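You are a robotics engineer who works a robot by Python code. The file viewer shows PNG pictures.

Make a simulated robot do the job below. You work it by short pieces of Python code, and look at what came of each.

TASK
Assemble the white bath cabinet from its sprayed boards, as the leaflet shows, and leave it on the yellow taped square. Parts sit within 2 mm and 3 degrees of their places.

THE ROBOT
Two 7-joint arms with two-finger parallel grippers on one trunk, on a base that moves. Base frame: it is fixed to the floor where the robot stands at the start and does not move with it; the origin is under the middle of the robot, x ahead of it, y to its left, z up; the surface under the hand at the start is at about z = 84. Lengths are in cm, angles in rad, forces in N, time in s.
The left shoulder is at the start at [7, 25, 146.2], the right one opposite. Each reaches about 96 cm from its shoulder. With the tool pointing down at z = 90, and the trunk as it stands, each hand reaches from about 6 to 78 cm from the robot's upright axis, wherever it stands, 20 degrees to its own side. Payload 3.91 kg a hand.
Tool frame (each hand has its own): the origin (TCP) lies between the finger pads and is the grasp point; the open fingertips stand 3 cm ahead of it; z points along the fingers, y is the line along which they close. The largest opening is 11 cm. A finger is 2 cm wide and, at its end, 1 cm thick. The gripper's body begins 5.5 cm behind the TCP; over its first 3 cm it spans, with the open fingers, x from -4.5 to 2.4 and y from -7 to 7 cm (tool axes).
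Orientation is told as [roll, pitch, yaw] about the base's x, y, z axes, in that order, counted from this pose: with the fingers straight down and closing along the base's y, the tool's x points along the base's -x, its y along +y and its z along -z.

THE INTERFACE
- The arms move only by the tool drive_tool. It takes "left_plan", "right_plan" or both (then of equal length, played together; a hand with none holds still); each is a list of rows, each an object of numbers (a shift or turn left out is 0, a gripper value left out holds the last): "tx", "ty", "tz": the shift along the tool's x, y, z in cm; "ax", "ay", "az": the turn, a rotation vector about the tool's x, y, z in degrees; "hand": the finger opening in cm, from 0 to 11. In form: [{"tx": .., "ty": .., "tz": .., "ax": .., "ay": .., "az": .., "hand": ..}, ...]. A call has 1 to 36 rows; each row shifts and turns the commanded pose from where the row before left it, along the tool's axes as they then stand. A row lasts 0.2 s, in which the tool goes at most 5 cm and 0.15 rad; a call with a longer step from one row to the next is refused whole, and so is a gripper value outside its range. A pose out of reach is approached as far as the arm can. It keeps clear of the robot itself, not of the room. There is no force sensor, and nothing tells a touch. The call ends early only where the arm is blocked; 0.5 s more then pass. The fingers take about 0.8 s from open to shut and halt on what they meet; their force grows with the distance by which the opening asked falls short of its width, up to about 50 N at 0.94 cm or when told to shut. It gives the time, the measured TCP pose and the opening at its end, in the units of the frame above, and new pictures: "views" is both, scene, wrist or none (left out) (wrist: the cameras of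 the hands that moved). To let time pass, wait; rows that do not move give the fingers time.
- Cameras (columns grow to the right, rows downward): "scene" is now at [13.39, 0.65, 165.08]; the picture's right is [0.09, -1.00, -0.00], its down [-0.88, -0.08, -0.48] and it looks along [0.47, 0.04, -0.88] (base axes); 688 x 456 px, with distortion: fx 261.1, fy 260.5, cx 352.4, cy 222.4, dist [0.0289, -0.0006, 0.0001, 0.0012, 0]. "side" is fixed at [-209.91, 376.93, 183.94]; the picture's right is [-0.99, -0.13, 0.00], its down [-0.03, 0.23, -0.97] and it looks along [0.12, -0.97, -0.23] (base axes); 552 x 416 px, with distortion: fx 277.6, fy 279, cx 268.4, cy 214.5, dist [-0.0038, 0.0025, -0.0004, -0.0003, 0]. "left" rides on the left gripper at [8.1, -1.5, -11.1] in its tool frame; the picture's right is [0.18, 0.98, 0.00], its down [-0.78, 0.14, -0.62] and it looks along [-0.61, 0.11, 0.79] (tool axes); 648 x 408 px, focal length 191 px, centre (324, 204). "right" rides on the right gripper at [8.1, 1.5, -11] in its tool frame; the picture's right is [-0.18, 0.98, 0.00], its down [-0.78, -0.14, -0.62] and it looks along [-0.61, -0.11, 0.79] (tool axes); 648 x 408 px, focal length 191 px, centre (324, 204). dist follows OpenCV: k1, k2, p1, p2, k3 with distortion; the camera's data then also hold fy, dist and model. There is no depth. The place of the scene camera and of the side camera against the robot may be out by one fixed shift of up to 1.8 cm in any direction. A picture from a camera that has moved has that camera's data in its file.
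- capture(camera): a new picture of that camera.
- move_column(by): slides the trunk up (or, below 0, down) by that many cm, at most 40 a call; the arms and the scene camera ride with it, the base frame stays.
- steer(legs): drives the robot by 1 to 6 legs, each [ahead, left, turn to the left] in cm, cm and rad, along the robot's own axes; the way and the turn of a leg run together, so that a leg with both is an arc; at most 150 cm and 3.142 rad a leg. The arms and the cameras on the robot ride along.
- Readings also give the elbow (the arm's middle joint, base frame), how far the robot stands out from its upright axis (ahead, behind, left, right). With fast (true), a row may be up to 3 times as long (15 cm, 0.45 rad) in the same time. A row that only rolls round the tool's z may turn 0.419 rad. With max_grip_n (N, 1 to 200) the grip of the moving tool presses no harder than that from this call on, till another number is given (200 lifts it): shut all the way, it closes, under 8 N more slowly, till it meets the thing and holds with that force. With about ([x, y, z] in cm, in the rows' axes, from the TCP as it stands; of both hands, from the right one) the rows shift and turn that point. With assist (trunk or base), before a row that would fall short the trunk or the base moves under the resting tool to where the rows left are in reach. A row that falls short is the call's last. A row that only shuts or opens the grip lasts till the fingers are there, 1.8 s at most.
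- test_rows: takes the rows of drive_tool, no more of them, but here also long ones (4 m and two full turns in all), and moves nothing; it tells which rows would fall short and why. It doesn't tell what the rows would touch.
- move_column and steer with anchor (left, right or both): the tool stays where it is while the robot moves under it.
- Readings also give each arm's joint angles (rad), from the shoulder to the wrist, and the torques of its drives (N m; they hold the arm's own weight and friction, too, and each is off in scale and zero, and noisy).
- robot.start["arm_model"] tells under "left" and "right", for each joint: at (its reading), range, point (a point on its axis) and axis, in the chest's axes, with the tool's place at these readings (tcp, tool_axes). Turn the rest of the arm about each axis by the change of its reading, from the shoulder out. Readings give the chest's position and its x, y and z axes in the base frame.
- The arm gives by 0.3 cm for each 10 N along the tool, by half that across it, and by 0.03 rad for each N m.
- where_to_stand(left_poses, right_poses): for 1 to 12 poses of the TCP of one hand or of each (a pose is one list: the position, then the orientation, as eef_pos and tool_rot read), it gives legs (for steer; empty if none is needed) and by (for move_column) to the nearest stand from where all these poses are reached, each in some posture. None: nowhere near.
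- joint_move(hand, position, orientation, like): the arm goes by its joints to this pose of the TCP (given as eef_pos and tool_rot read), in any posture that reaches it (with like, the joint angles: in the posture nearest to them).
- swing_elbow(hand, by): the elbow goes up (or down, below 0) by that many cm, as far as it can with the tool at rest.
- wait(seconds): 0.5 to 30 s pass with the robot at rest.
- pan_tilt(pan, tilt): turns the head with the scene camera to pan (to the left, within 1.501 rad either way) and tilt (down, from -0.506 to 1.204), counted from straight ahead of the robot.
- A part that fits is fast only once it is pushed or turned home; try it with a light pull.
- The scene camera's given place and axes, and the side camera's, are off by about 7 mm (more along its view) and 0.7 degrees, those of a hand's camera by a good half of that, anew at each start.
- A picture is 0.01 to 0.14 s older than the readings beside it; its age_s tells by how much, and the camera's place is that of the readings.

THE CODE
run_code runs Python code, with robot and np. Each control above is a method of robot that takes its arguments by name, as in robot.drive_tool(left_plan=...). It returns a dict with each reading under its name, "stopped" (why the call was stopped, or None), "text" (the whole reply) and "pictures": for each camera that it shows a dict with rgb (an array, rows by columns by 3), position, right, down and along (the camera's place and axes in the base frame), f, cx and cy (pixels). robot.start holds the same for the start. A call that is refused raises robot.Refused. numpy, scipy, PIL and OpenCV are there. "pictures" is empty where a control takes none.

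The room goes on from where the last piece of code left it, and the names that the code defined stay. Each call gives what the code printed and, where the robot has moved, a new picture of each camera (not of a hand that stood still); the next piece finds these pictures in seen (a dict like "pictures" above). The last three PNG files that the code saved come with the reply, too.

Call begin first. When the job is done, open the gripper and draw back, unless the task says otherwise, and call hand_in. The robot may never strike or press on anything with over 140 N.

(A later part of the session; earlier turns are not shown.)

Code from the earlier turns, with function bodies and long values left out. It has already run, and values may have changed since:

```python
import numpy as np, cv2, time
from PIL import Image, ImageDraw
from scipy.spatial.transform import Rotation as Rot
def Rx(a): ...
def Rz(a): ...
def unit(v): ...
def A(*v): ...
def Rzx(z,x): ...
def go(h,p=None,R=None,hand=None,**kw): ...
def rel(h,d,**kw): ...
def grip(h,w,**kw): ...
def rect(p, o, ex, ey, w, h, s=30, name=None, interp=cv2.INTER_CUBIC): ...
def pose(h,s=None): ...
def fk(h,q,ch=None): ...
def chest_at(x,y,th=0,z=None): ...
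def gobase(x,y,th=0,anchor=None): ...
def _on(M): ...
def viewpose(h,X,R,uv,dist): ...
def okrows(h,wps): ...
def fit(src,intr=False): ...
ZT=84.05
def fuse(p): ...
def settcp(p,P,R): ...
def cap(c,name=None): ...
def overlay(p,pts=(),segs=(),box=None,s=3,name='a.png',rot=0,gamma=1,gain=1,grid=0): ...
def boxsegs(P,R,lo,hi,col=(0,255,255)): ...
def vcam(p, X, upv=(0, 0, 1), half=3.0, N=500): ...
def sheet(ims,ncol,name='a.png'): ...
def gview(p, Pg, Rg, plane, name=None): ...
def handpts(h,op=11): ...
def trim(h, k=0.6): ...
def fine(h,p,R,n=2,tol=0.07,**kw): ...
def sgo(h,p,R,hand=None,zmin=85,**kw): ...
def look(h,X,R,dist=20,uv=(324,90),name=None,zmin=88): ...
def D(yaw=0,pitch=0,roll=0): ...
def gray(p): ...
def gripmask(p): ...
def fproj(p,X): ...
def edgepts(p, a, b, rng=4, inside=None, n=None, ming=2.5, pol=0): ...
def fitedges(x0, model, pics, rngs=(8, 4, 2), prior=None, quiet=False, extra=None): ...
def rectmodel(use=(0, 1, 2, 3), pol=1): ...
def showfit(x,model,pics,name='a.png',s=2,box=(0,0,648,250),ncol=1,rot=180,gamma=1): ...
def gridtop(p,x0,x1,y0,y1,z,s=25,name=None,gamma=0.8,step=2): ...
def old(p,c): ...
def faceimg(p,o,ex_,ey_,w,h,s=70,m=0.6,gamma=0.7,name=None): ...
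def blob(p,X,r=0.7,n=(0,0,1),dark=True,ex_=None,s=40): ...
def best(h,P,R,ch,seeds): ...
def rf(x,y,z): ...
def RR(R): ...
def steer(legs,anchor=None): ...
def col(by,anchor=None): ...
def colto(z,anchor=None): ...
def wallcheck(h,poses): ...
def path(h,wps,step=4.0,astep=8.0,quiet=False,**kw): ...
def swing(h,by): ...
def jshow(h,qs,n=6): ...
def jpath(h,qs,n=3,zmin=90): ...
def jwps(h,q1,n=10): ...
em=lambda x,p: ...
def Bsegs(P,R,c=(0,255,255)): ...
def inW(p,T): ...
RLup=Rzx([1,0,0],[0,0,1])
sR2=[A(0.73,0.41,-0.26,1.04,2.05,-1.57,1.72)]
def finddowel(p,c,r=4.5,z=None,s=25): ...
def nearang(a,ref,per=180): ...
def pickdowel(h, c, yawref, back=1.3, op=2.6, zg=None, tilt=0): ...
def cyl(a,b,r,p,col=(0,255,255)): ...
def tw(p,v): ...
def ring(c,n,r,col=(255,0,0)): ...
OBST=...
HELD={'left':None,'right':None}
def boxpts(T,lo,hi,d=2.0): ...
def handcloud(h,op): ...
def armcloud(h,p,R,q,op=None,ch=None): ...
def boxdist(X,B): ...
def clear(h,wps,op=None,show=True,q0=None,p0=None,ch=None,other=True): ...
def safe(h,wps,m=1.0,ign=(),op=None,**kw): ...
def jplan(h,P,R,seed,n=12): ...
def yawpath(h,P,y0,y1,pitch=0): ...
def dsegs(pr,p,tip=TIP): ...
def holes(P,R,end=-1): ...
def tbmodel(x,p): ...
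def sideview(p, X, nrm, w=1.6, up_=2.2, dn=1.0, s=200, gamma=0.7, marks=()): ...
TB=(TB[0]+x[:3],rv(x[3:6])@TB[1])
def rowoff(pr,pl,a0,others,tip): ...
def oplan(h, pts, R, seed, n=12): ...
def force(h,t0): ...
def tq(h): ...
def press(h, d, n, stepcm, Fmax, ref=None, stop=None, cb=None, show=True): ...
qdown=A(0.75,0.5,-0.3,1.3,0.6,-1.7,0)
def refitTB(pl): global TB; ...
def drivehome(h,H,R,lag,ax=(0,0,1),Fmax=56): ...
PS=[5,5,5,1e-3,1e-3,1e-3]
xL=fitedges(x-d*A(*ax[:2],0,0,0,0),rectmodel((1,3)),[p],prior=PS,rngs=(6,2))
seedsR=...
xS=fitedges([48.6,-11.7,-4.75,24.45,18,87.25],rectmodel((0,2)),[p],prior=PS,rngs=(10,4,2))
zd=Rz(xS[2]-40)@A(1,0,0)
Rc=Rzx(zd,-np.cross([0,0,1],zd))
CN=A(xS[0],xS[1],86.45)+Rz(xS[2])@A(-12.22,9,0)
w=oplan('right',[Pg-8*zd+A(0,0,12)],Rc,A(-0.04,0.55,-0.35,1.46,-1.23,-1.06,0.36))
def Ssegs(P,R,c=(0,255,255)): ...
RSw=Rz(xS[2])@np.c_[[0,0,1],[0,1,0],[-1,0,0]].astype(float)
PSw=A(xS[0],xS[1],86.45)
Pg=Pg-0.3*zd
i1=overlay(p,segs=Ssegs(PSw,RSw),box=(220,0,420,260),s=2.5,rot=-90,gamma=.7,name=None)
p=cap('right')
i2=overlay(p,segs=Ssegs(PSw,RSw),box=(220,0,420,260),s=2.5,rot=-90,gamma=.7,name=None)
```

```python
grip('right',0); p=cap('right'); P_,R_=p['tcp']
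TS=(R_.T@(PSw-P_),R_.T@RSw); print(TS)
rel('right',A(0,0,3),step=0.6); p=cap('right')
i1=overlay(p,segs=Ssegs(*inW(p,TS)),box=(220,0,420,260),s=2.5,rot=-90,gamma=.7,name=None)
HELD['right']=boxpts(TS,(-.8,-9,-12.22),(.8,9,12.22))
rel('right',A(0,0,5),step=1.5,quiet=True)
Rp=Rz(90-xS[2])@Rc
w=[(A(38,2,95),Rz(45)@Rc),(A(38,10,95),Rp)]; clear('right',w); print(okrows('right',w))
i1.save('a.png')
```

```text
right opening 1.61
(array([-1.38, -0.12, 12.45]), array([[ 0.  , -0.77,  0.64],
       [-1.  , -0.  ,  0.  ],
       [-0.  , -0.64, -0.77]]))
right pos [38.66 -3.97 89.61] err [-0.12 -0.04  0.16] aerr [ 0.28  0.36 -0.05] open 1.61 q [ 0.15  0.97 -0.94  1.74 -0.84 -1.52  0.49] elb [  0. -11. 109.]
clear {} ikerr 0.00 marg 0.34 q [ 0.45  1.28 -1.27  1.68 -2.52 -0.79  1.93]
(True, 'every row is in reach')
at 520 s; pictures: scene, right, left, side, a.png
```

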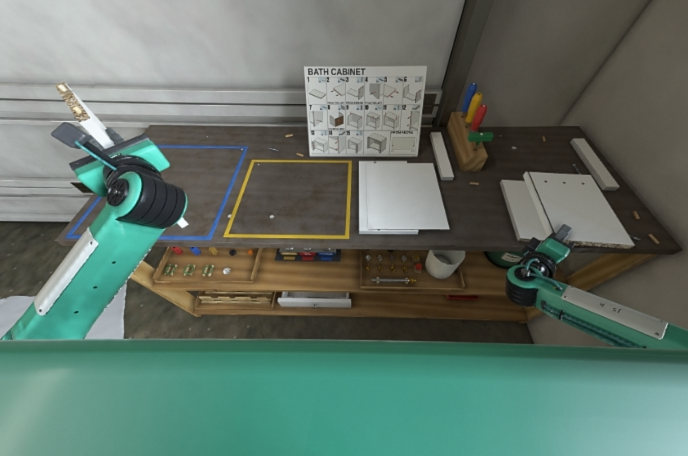

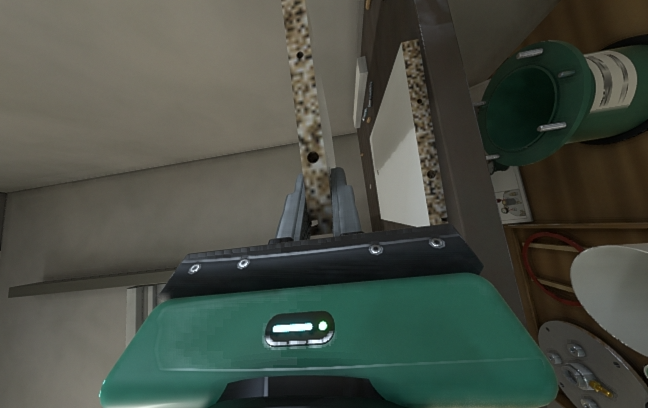

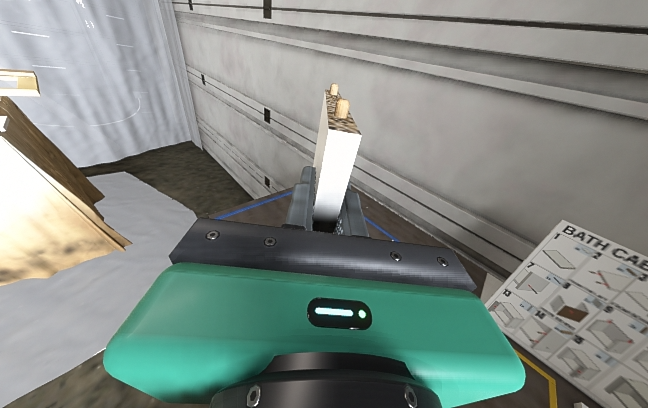

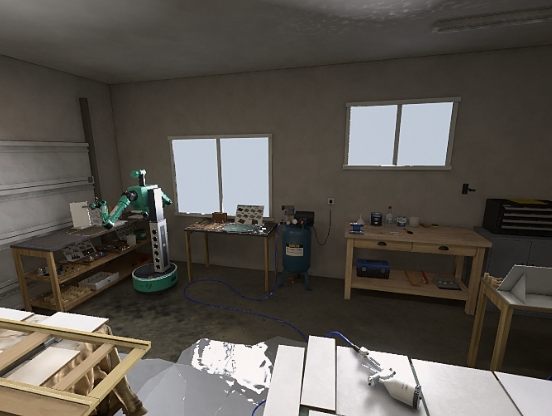

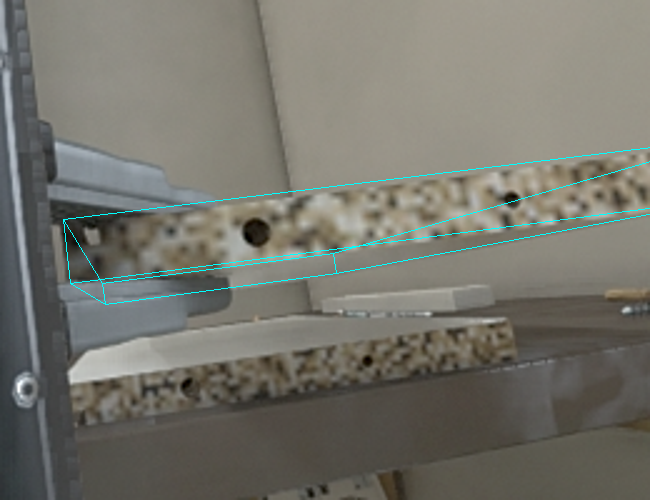

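```python
gobase(-14,72,0); swing('right',-8); print(pose('right')[0],pose('left')[0])
RSt=Rz(90)@np.c_[[0,0,1],[0,1,0],[-1,0,0]].astype(float)
def toolfor(P,R,T): Rt=R@T[1].T; return P-Rt@T[0],Rt
Pp,Rp=toolfor(A(37.0+9,68,84.85),RSt,TS); print(Pp,Rp[:,2],[tw((Pp,Rp),v)[0] for v in[(1,0,3),(2.4,0,-5.5),(10.8,0,-10.2)]])
w=[(A(38,42,94),Rz(45)@Rc),(Pp+A(0,0,6),Rp)]; clear('right',w+[(Pp,Rp)])
safe('right',w,step=3,astep=5)
```

```text
baseW [-13.88  72.45   0.71]
right elbow [ -9.08  19.85 103.35] [-0.15  0.79 -0.39  1.87 -0.98 -1.29  0.19]
[36.79 22.91 94.55] [ 36.7  118.98 121.96]
[39.05 57.58 84.76] [ 0.64  0.77 -0.  ] [np.float64(41.745574926044725), np.float64(37.351112967637626), np.float64(40.76083597118578)]
clear {'bench': 0.2, 'held-bench': 0.0, 'topback': 4.7, 'held-topback': 5.0} ikerr 0.00 marg 0.55 q [ 0.47  0.81 -1.35  1.53 -2.31 -0.58  1.52]
right pos [39.14 57.49 90.86] err [ 0.09 -0.09  0.1 ] aerr [-1.34 -0.17  0.01] open 1.61 q [ 0.47  0.9  -1.28  1.73 -2.22 -0.45  1.43] elb [  6.  18. 109.]
at 528 s; pictures: scene, right, left, side
```

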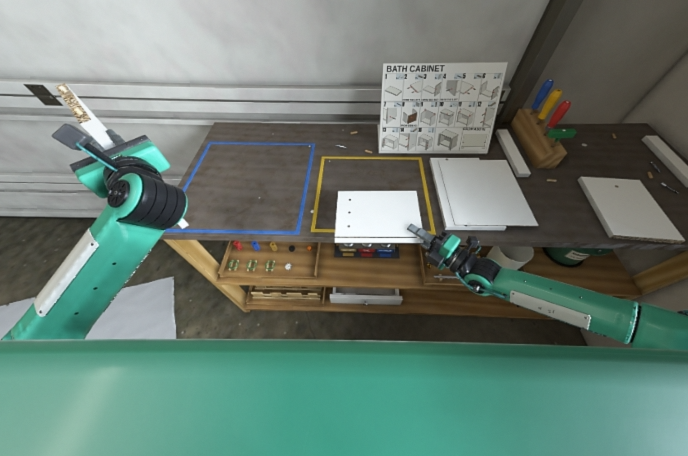

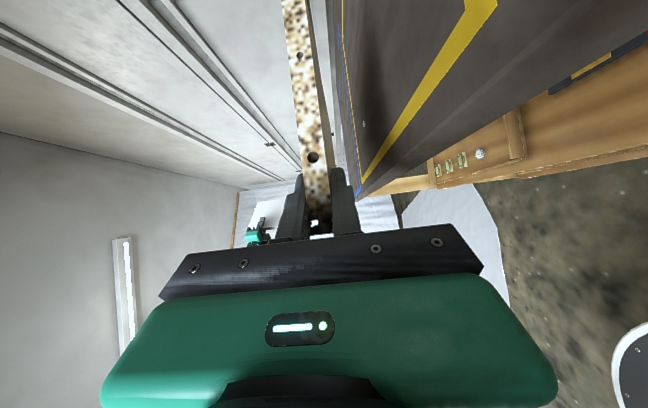

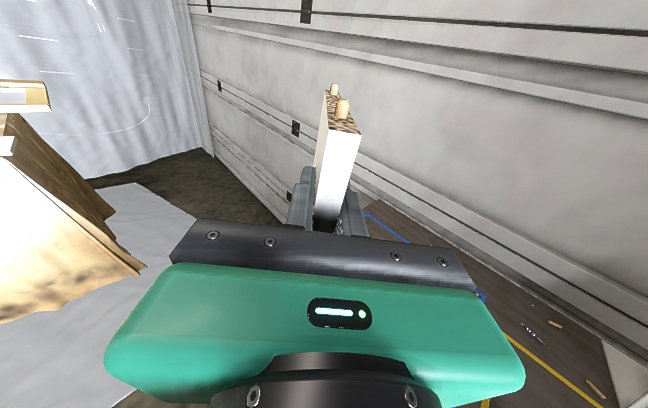

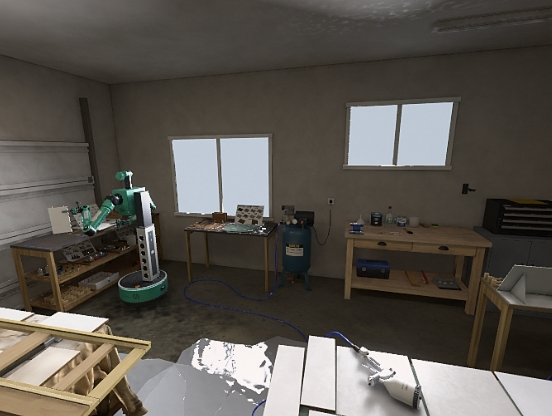

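```python
Pp=Pp+A(-0.35,0,0.06)
fine('right',Pp+A(0,0,1.2),Rp,step=1.5)
go('right',Pp,Rp,step=0.3); grip('right',3.2); HELD['right']=None
go('right',Pp-7*Rp[:,2],Rp,step=1.5,quiet=True)
go('right',Pp-8*Rp[:,2]+A(0,0,12),Rp,quiet=True)
w=oplan('right',[A(40,66,106)],D(0,-10),qdown); clear('right',w); print(okrows('right',w))
```

```text
right fine [38.6  57.47 85.86] e [-0.1  -0.11 -0.17] [ 0.2   0.02 -0.3 ]
right pos [38.69 57.28 84.77] err [-0.01 -0.3  -0.05] aerr [ 0.32 -0.15 -0.32] open 1.61 q [ 0.47  0.82 -1.36  1.55 -2.28 -0.6   1.49] elb [  7.  20. 107.]
right opening 3.18
clear {} ikerr 0.00 marg 0.03 q [ 0.88  0.36 -0.93  1.9   0.83 -1.98  1.12]
(True, 'every row is in reach')
at 535 s; pictures: scene, right, left, side
```

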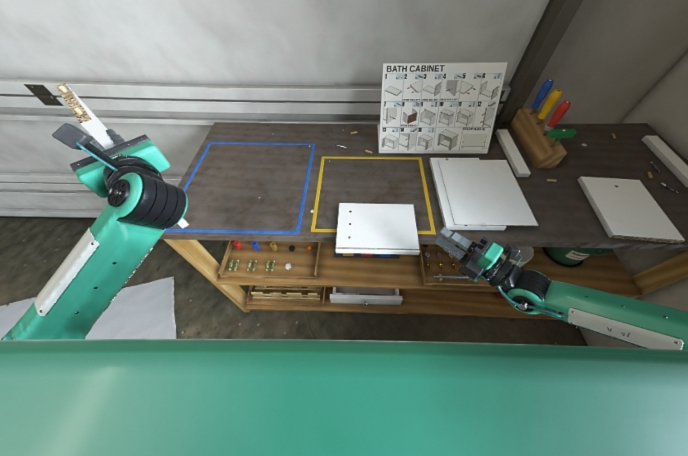

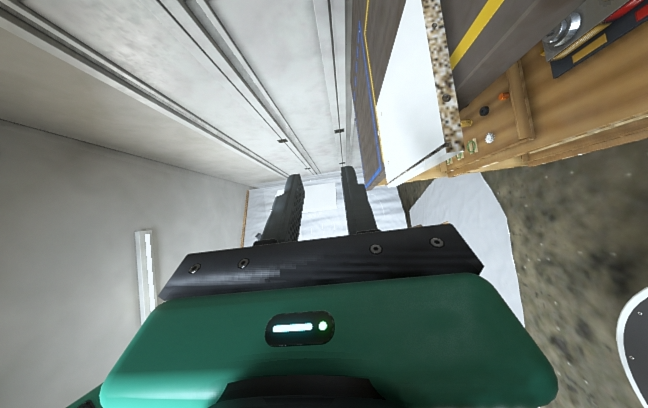

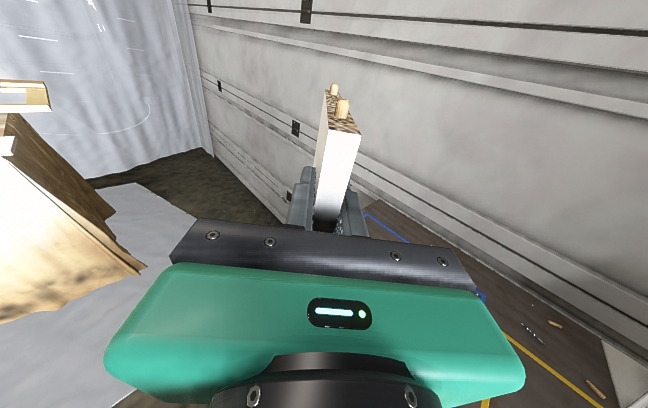

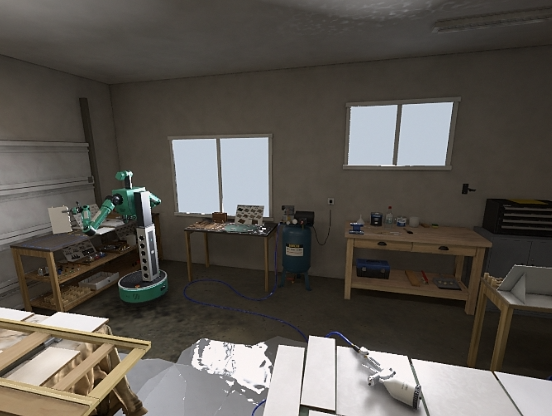

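```python
w=oplan('right',[A(44,66,104)],D(0,-15),qdown); safe('right',w,hand=None) if False else safe('right',w)
grip('right',11); p=cap('right')
xS=fitedges([45.7,67.7,0,18,24.45,85.65],rectmodel((0,1,2,3)),[p],prior=PS,rngs=(8,4,2)); print(fitedges.info)
R=D(0,-5); P=A(xS[0]-9-2.2,xS[1],ZT+0.35+3.07)
safe('right',[(P+A(0,0,6),R),(P,R)],m=0.1,step=2.5)
go('right',A(43.3-1.25,xS[1],P[2]),R,step=0.6); rel('right',A(-1,0,1),quiet=True)
w=[(A(42,66,96),R),(viewpose('right',(52,70,85.65),D(0,-10),(324,70),27),D(0,-10))]; safe('right',w); p=cap('right')
xS=fitedges([52.3,xS[1],0,18,24.45,85.65],rectmodel((0,1,2,3)),[p],prior=PS,rngs=(8,4,2)); print(fitedges.info)
HS=[blob(p,A(xS[0],xS[1],85.65)+Rz(xS[2])@A(9-a,12.22-3.83,0))[0] for a in(13.5,8.5,3.5)]; print(HS,[Rz(xS[2]).T@(h-A(xS[0],xS[1],85.65)) for h in HS])
showfit(xS,rectmodel(),[p],'a.png',s=1.5,box=(100,0,548,260))
```

```text
right pos [ 43.86  65.94 104.07] err [-0.14 -0.06  0.07] aerr [ 0.17 -0.07  0.12] open 3.18 q [ 0.7   0.21 -0.71  1.84  0.48 -2.01  0.84] elb [ 20.  41. 102.]
right opening 10.99
fit [45.663, 68.147, -0.063, 18.0, 24.45, 85.65] n 148 med 0.1
[(0, 1, 61, 0.0), (0, 2, 45, 0.18), (0, 3, 42, 0.16)]
right pos [34.4  67.61 87.41] err [-0.06 -0.54 -0.06] aerr [ 0.23 -0.04 -0.19] open 10.99 q [ 0.61  0.38 -1.09  1.81  0.63 -1.71  1.13] elb [ 16.  35. 101.]
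right pos [41.87 67.95 87.57] err [-0.18 -0.19  0.1 ] aerr [ 0.29  0.13 -0.01] open 10.99 q [ 0.7   0.31 -1.04  1.59  0.68 -1.65  1.  ] elb [ 19.  37. 103.]
right pos [ 56.02  68.45 102.77] err [ 0.13 -0.26  0.22] aerr [ 0.    0.43 -0.03] open 10.99 q [ 1.03  0.19 -0.94  1.31  0.76 -1.74  0.83] elb [ 28.  42. 112.]
fit [52.219, 68.128, -0.097, 18.0, 24.45, 85.65] n 136 med 0.03
[(0, 1, 61, -0.01), (0, 2, 43, 0.04), (0, 3, 32, 0.02)]
[array([47.28, 76.65, 85.65]), array([52.69, 76.52, 85.65]), array([57.68, 76.52, 85.65])] [array([-4.96,  8.51,  0.  ]), array([0.45, 8.4 , 0.  ]), array([5.45, 8.4 , 0.  ])]
at 549 s; pictures: scene, right, left, side, a.png
```

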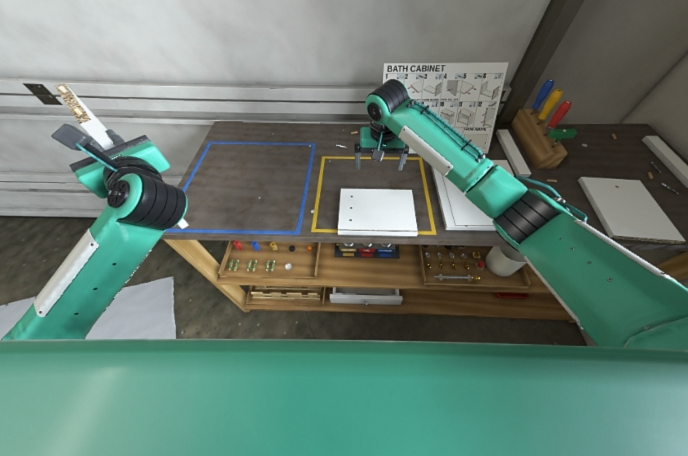

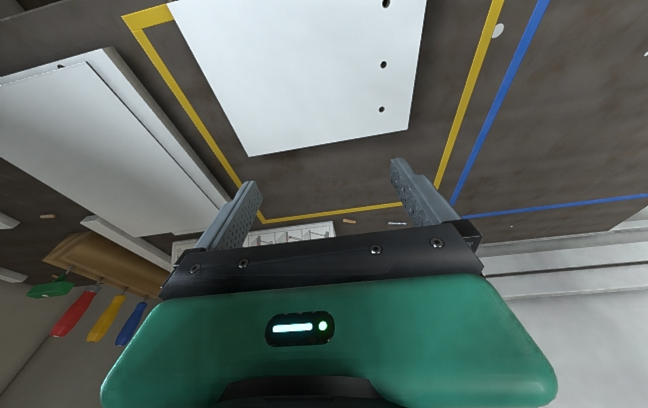

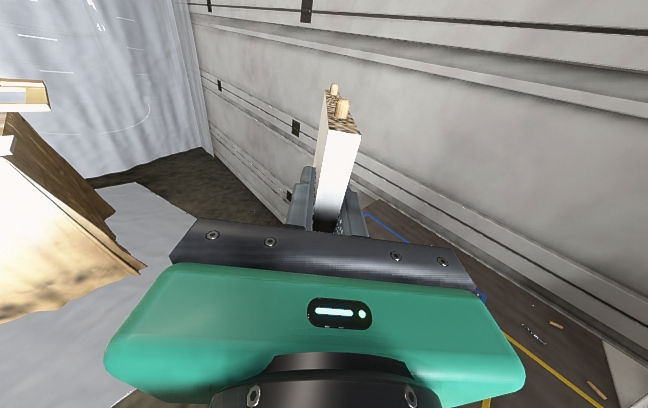

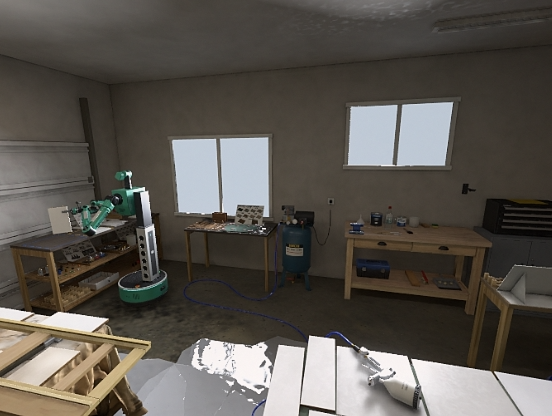

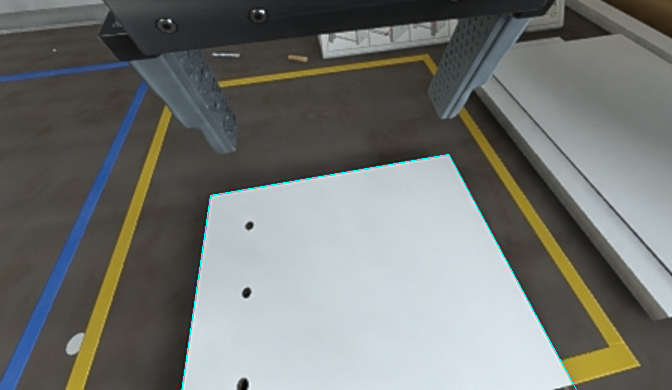

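```python
RW=Rzx([0,1,0],[0,0,1])
safe('right',[(A(52,45,108),D(0,-15))],quiet=True)
w=oplan('right',[A(52.7,55,102)],RW,sR2[0]); safe('right',w,m=2)
RLh=Rzx([1,0,0],[0,-1,0]); RLdn=Rzx([1,0,0],[0,0,-1])
w=[(A(44,90,116),RLup),(A(44,88,112),RLh),(A(46,84,106),RLdn)]
clear('left',w); safe('left',w,m=2,step=3,astep=5)
RBt=np.c_[[0,0,1],[-1,0,0],[0,-1,0]].astype(float)
pl=cap('left'); refitTB(pl)
PBt=A(xS[0],xS[1],85.65+14.4)+Rz(xS[2])@A(0.6,8.4,0); RBt=Rz(xS[2])@RBt
Pl,Rl_=toolfor(PBt,RBt,TB); print(Pl)
w=[(Pl+A(0,0,8),Rl_),(Pl+A(0,0,2.2),Rl_)]; clear('left',w); safe('left',w,m=0.8,step=2)
safe('right',[(A(52.7,66,92.5),RW)],m=1.5)
```

```text
right pos [ 52.51  54.76 101.93] err [-0.19 -0.24 -0.07] aerr [ 0.23  0.15 -0.17] open 10.99 q [ 0.55  0.3  -0.14  1.13  1.91 -1.56  1.67] elb [ 15.  36. 100.]
clear {} ikerr 0.00 marg 0.14 q [ 0.98  0.62 -1.64  1.99  2.51  1.43 -1.41]
left pos [ 46.02  83.7  106.17] err [ 0.02 -0.3   0.17] aerr [ 0.04  0.02 -0.15] open 1.57 q [ 0.98  0.62 -1.63  2.01  2.5   1.44 -1.42] elb [ 20. 119. 113.]
fit [-0.128, -0.022, 0.371, 0.09, -0.033, 0.268] n 105 med 0.12
[46.4  76.57 91.07]
clear {'bench': 5.9, 'held-bench': 3.6} ikerr 0.00 marg 0.38 q [ 0.84  0.37 -1.71  1.61  2.36  1.41 -1.25]
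left pos [46.24 76.31 93.4 ] err [-0.16 -0.25  0.13] aerr [ 0.23 -0.1  -0.02] open 1.57 q [ 0.83  0.37 -1.7   1.64  2.35  1.43 -1.27] elb [ 20. 111. 106.]
UNSAFE {'topback': 1.3} every row is in reach
Traceback (most recent call last):
  File "code77", line 13, in <module>
    safe('right',[(A(52.7,66,92.5),RW)],m=1.5)
    ~~~~^^^^^^^^^^^^^^^^^^^^^^^^^^^^^^^^^^^^^^
RuntimeError: unsafe
at 571 s; pictures: scene, right, left, side
```

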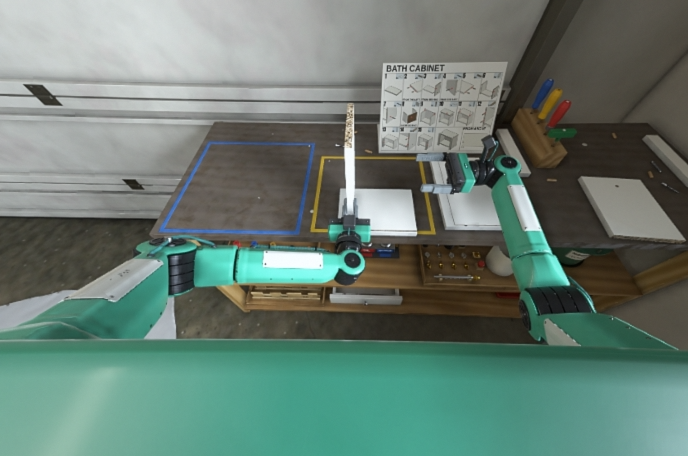

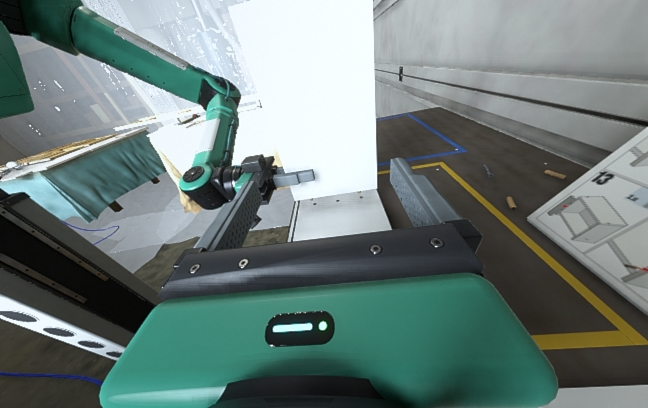

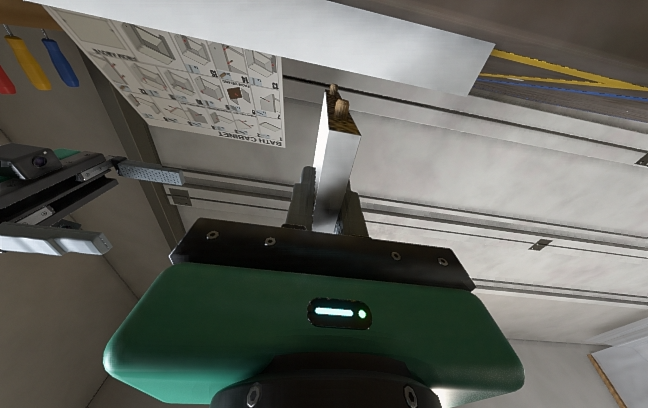

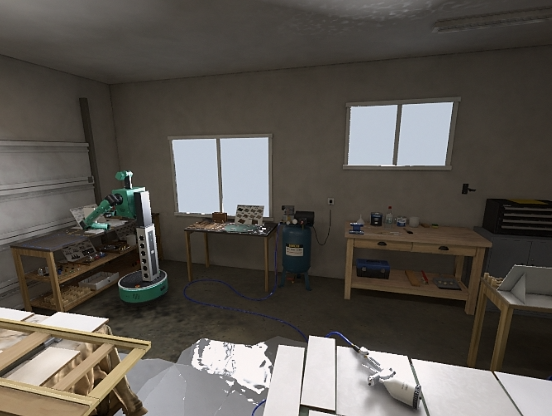

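```python
RW2=Rx(-12)@RW
safe('right',[(A(52.7,69.5,92.3),RW2)],m=1.0,step=2.5)
go('left',Pl+A(0,0,1.35),Rl_,step=0.5,quiet=True)
pr=cap('right'); pl=cap('left')
def frontview(p,X,e,w=9,up_=3,dn=2,s=85,marks=(),gamma=.8):
    e=unit(e); a=rect(p,np.array(X)-w*e+A(0,0,up_),e,A(0,0,-1),2*w,up_+dn,s).astype(float)
    a=np.clip(a*235/np.percentile(a,98),0,255); im=Image.fromarray((255*(a/255)**gamma).astype(np.uint8)); d=ImageDraw.Draw(im)
    for k in range(-int(w*5)+1,int(w*5)):
        u=(w+k/5)*s; d.line([(u,0),(u,14 if k%5==0 else 7)],fill=(255,0,0))
        if k%5==0: d.text((u-4,15),str(k//5),fill=(255,0,0))
    for k in range(-int(dn*5)+1,int(up_*5)):
        v=(up_-k/5)*s; d.line([(0,v),(14 if k%5==0 else 7,v)],fill=(255,0,0))
    for m in marks:
        for sg in(-.4,.4): d.line([((w+m+sg)*s,(up_+.35)*s),((w+m+sg)*s,(up_+.8)*s)],fill=(255,0,0)); d.line([((w+m+sg)*s,(up_-2)*s),((w+m+sg)*s,(up_-2.4)*s)],fill=(255,0,0))
    return im
HM=A(xS[0],xS[1],85.65)+Rz(xS[2])@A(0.47,8.4,0)
frontview(pr,HM,(1,0,0),marks=(-5,0,5)).save('a.png')
PSw=A(xS[0],xS[1],84.85); RSw=Rz(xS[2])@RSt
v=vcam(pl,HM+A(-5,0,.5),half=5,N=900)
overlay(v,segs=Ssegs(PSw,RSw)+Bsegs(*inW(pl,TB),(0,255,0))+ring(HM+A(-5,0,0),(0,0,1),.4)+ring(HM+A(5,0,0),(0,0,1),.4),s=1,box=(0,200,900,750),name='b.png',gamma=.7);
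print(inW(pl,TB)[0]-PBt)
```

```text
right pos [52.81 69.38 92.29] err [ 0.11 -0.12 -0.01] aerr [ 0.32  0.14 -0.  ] open 10.99 q [ 0.57  0.13 -0.33  1.02  1.65 -1.35  1.58] elb [ 16.  43. 100.]
[-0.04 -0.16  1.61]
at 574 s; pictures: scene, right, left, side, a.png, b.png
```

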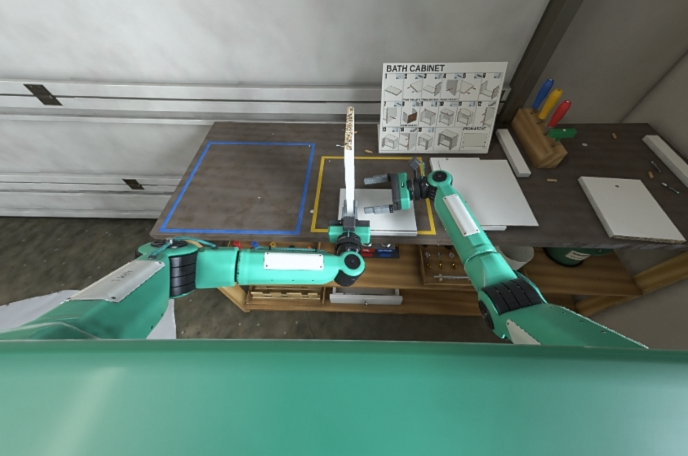

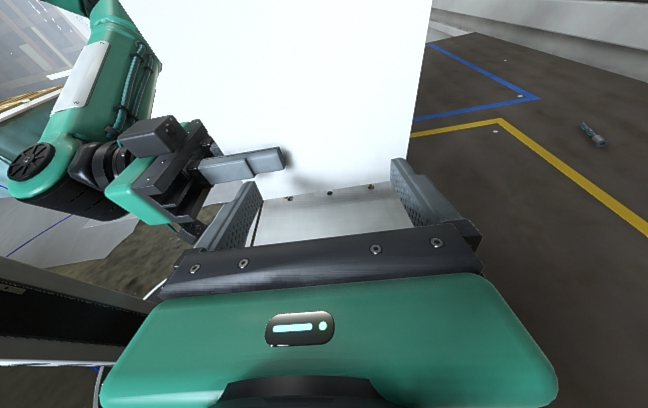

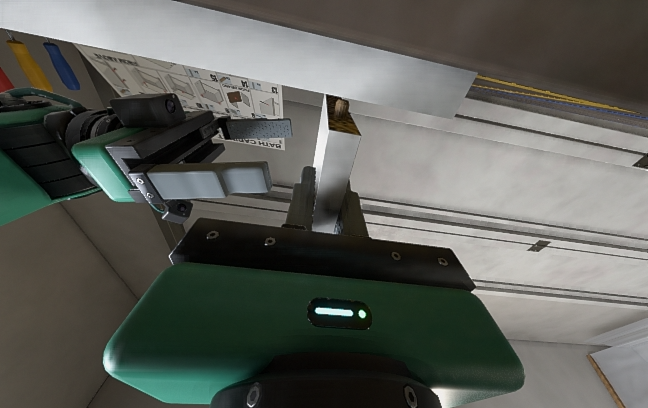

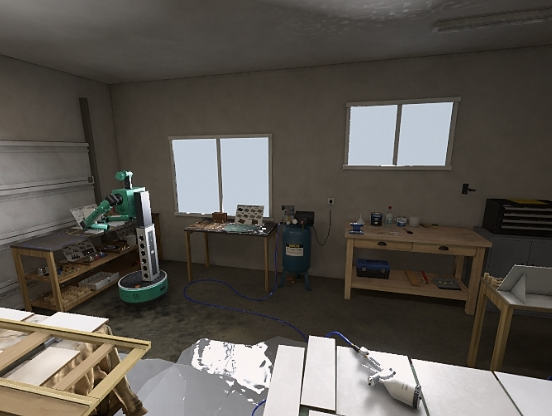

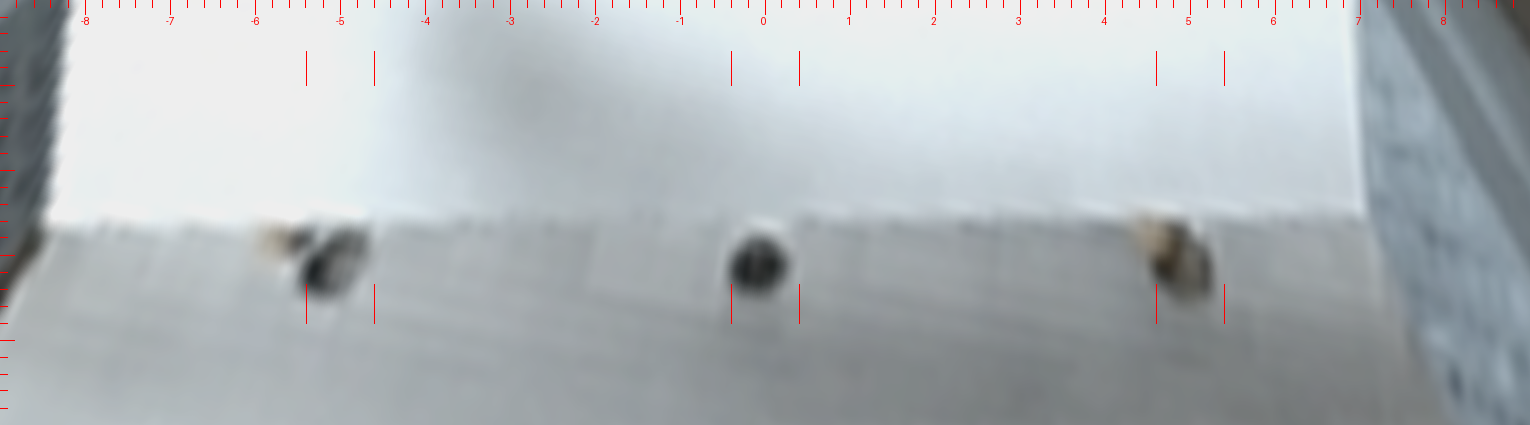

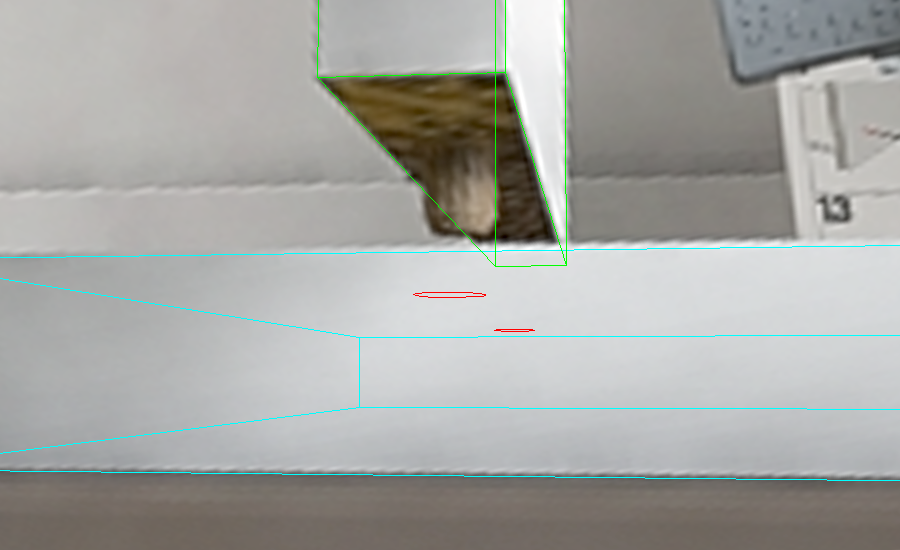

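```python
TB=(TB[0]-A(0,0,0.33),TB[1])
def jview(tag):
    pr=cap('right'); pl=cap('left'); T=inW(pl,TB)
    print(tag,'B-target',T[0]-PBt,'rot',np.degrees(Rot.from_matrix(T[1]@RBt.T).as_rotvec()),'tips',[tw(T,(-15.3,8.4-a,0))-(HM+A(b,0,0)) for a,b in[(3.3,-5),(13.3,5)]])
    v=vcam(pl,HM+A(-5,0,.5),half=5,N=900)
    return [frontview(pr,HM,(1,0,0),w=7,up_=1.8,dn=1,s=80,marks=(-5,0,5)),overlay(v,segs=Ssegs(PSw,RSw)+Bsegs(*T,(0,255,0))+ring(HM+A(-5,0,0),(0,0,1),.4),s=.75,box=(250,270,700,570),name=None,gamma=.7)]
rel('left',A(0.33,0.15,-0.2),quiet=True); ims=jview('a')
rel('left',A(0,0,-0.25),quiet=True); ims+=jview('b')
sheet(ims,2)
```

```text
a B-target [-0.07  0.03  1.39] rot [ 0.23 -0.04 -0.01] tips [array([-0.03,  0.1 ,  0.49]), array([-0.03,  0.08,  0.49])]
b B-target [ 0.   -0.    1.06] rot [ 0.23 -0.01 -0.04] tips [array([0.04, 0.07, 0.16]), array([0.04, 0.05, 0.16])]
at 575 s; pictures: scene, left, side
```

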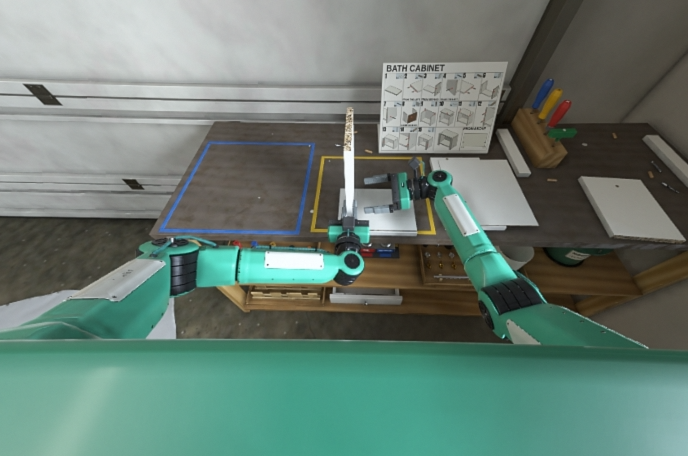

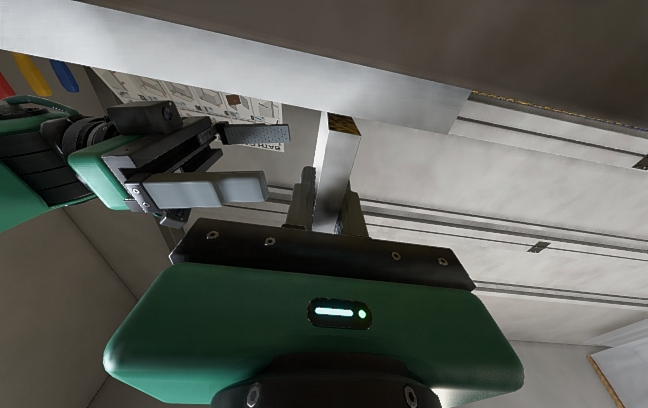

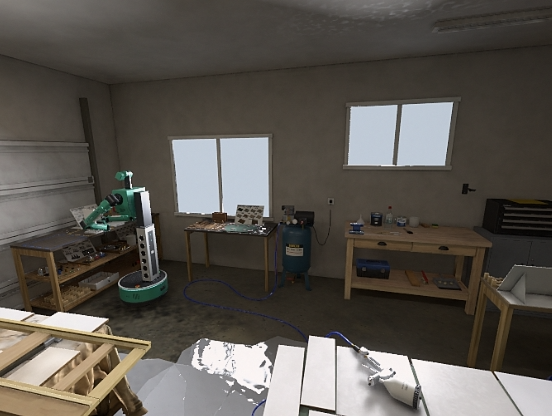

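View /workdir/runs/start0/a.png

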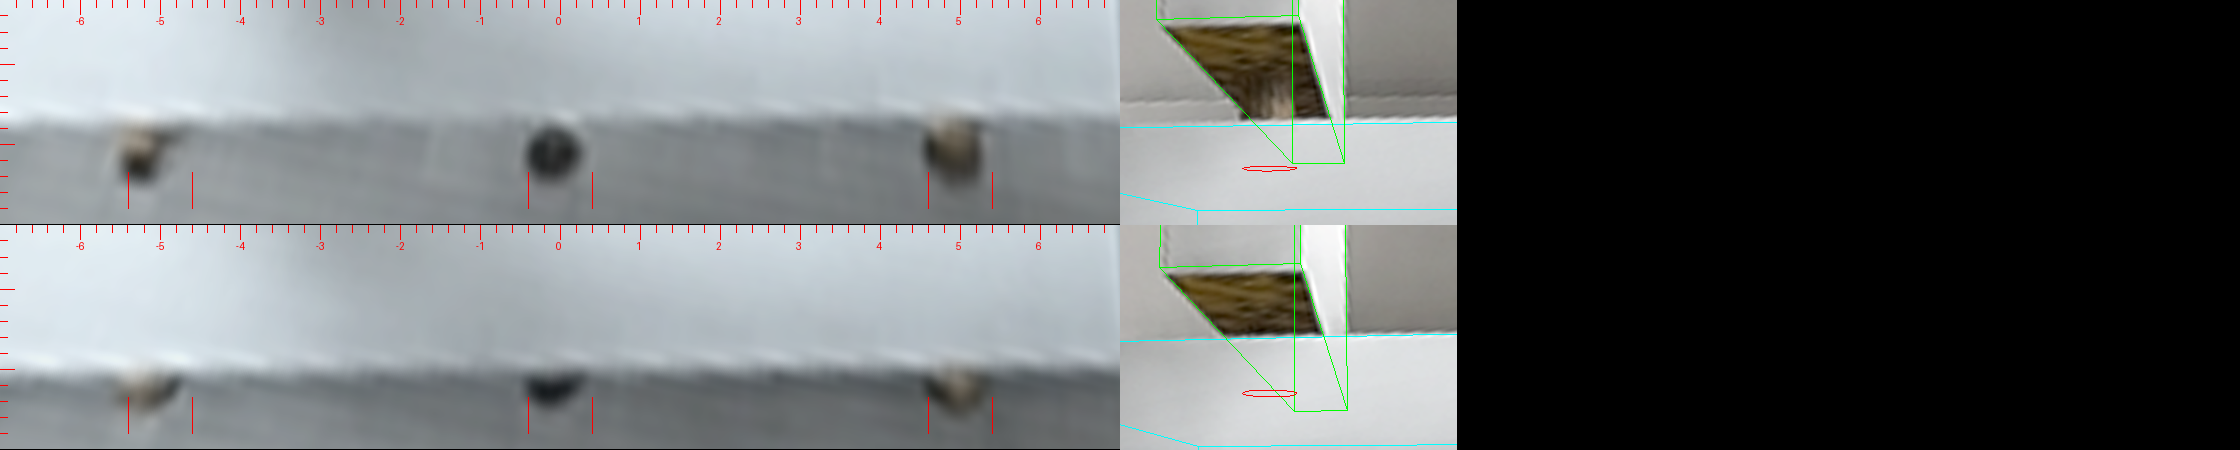

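```python
rel('left',A(0.02,-0.03,0),quiet=True)
def cb(p):
    T=inW(p,TB); print('  gap',[round(tw(T,(-14.4,a,0))[2]-85.65,2) for a in(8.4,-8.4)])
log=press('left',(0,0,-1),5,0.22,16,cb=cb)
ims=jview('c'); sheet(ims,1)
```

```text
gap [np.float64(0.97), np.float64(1.0)]
  gap [np.float64(0.64), np.float64(0.65)]
  gap [np.float64(0.6), np.float64(0.75)]
  gap [np.float64(0.51), np.float64(0.65)]
  gap [np.float64(0.49), np.float64(0.66)]
press (travel,lag,N) [(0.1, 0.12, -1), (0.43, 0.01, 1), (0.45, 0.21, 9), (0.54, 0.34, 12), (0.56, 0.54, 15)]
c B-target [-0.14  0.1   0.57] rot [ 0.22 -0.6   0.  ] tips [array([ 0.05,  0.16, -0.38]), array([ 0.05,  0.15, -0.27])]
at 579 s; pictures: scene, left, side, a.png
```

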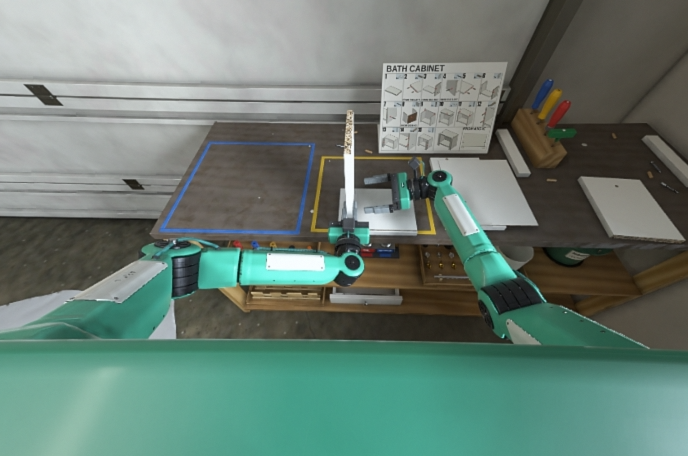

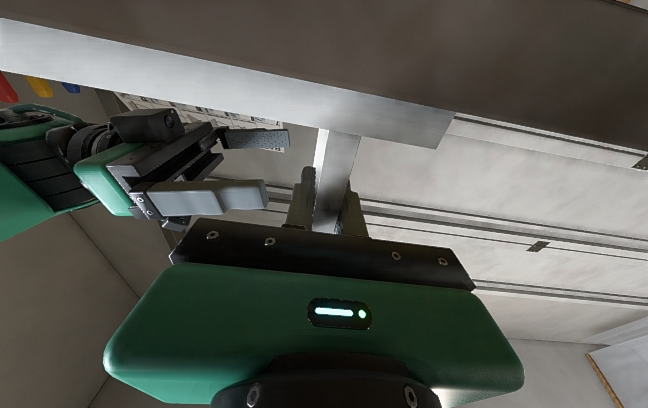

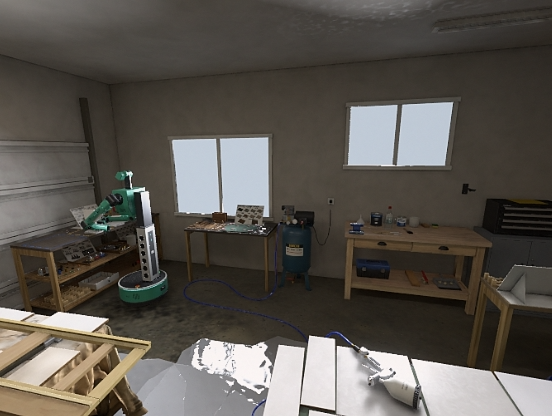

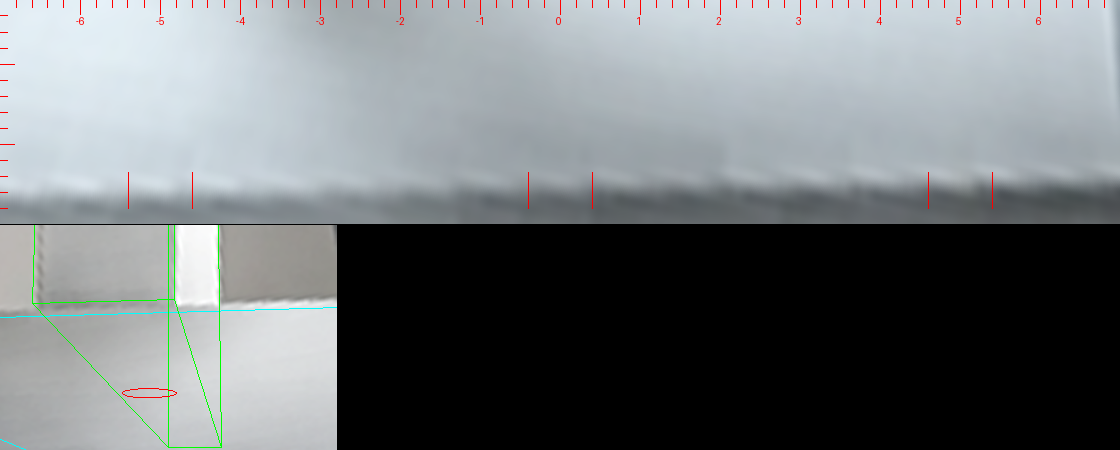

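```python
safe('right',[(A(52.7,58,104),RW2)],m=0.8,step=2.5,quiet=True)
T=inW(cap('left'),TB); TOP=tw(T,(14.4,-0.1,0)); print(TOP)
w=oplan('right',[A(52,56,118),TOP+A(0,-8,10)],D(90,-8),A(1.2,0.3,-1.0,1.3,0.9,-1.8,-0.7)); clear('right',w)
safe('right',w,m=2); grip('right',4.5)
R=D(90); safe('right',[(TOP+A(0,0,5),R)],m=1); pr=fine('right',TOP+A(0,0,3.5),R,n=1,step=1)
overlay(pr,segs=Bsegs(*T),box=(170,60,490,260),s=3,gamma=.7);
```

```text
[ 52.66  76.58 115.  ]
clear {} ikerr 0.00 marg 0.03 q [ 1.39  0.22 -0.92  1.31  1.29 -1.98 -0.59]
right pos [ 52.54  68.31 125.01] err [-0.12 -0.27  0.01] aerr [ 0.14 -0.   -0.08] open 10.99 q [ 1.54  0.33 -1.21  1.35  1.54 -1.79 -0.54] elb [ 31.  37. 132.]
right opening 4.51
right pos [ 52.23  76.18 119.98] err [-0.43 -0.4  -0.02] aerr [ 0.23  0.11 -0.14] open 4.51 q [ 1.54  0.12 -1.31  1.2   1.45 -1.79 -0.49] elb [ 33.  45. 132.]
right fine [ 52.54  76.55 118.56] e [-0.12 -0.03  0.06] [-0.14  0.23 -0.22]
at 592 s; pictures: scene, right, left, side, a.png
```

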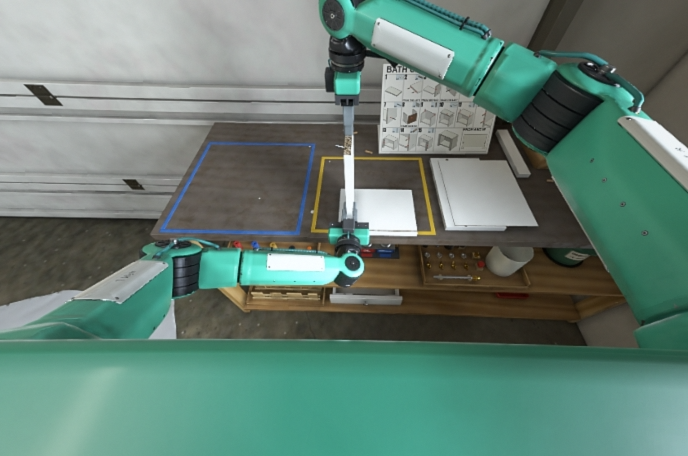

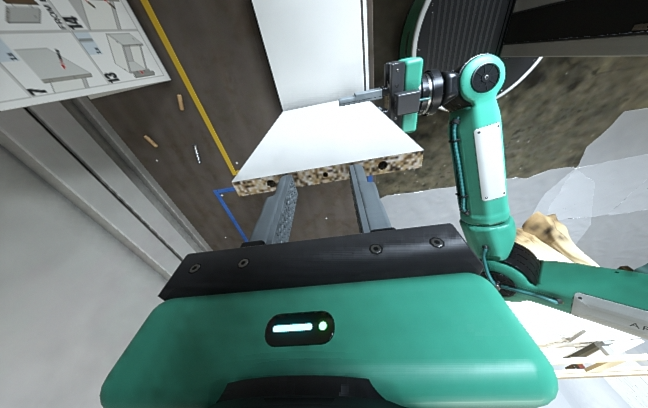

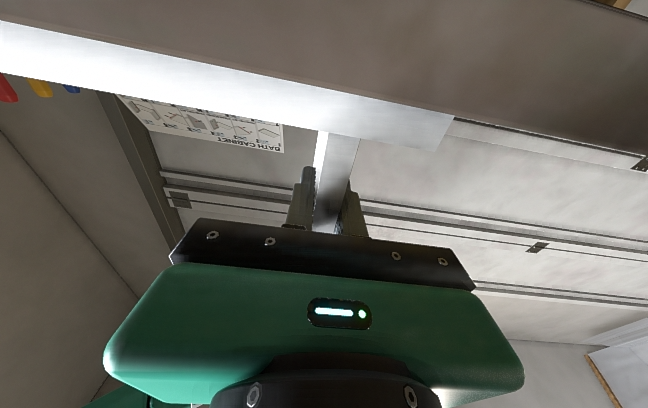

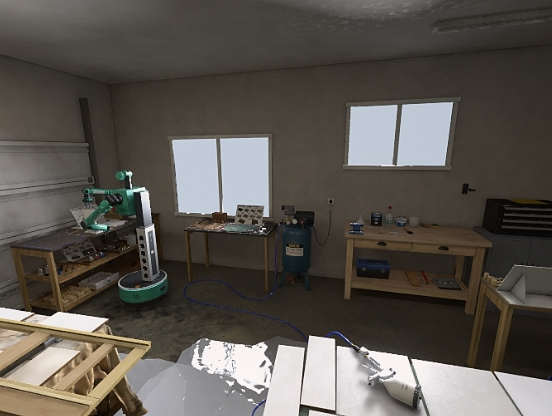

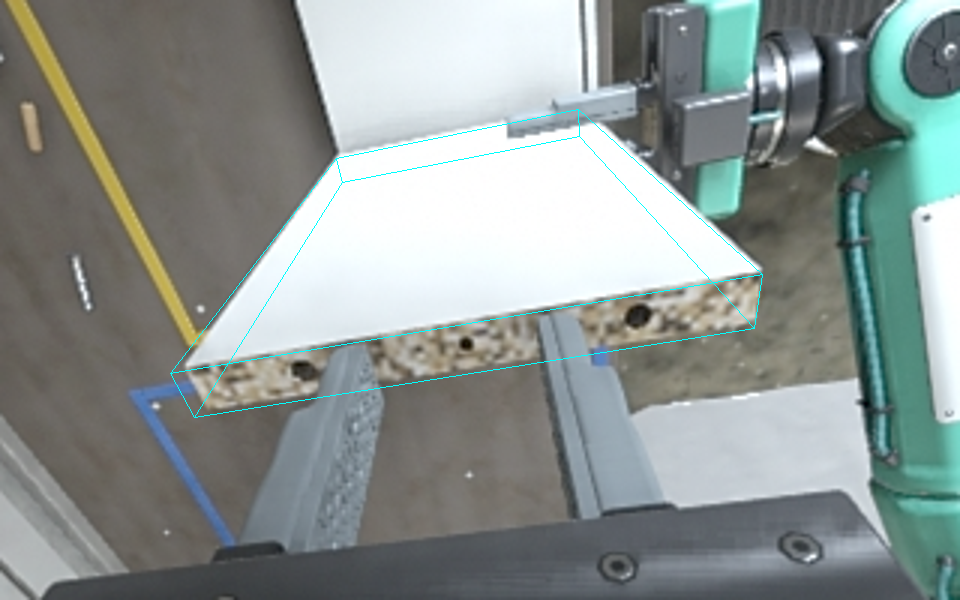

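```python
def cb(p):
    T=inW(cap('left'),TB); print('  top',round(tw(p,(0,0,3))[2],2),'gap',[round(tw(T,(-14.4,a,0))[2]-85.65,2) for a in(8.4,-8.4)])
log=press('right',(0,0,-1),9,0.35,60,cb=cb)
```

```text
top 115.04 gap [np.float64(0.32), np.float64(0.43)]
  top 114.69 gap [np.float64(0.32), np.float64(0.44)]
  top 114.69 gap [np.float64(0.32), np.float64(0.41)]
  top 114.61 gap [np.float64(0.28), np.float64(0.32)]
  top 114.52 gap [np.float64(0.19), np.float64(0.25)]
  top 114.36 gap [np.float64(0.06), np.float64(0.08)]
  top 114.32 gap [np.float64(0.03), np.float64(0.06)]
  top 114.37 gap [np.float64(0.05), np.float64(0.05)]
  top 114.37 gap [np.float64(0.05), np.float64(0.06)]
press (travel,lag,N) [(0.52, -0.17, 3), (0.87, -0.17, 4), (0.87, 0.18, 12), (0.95, 0.45, 18), (1.04, 0.71, 24), (1.21, 0.89, 28), (1.25, 1.2, 35), (1.19, 1.61, 43), (1.19, 1.96, 51)]
at 598 s; pictures: scene, right, left, side
```

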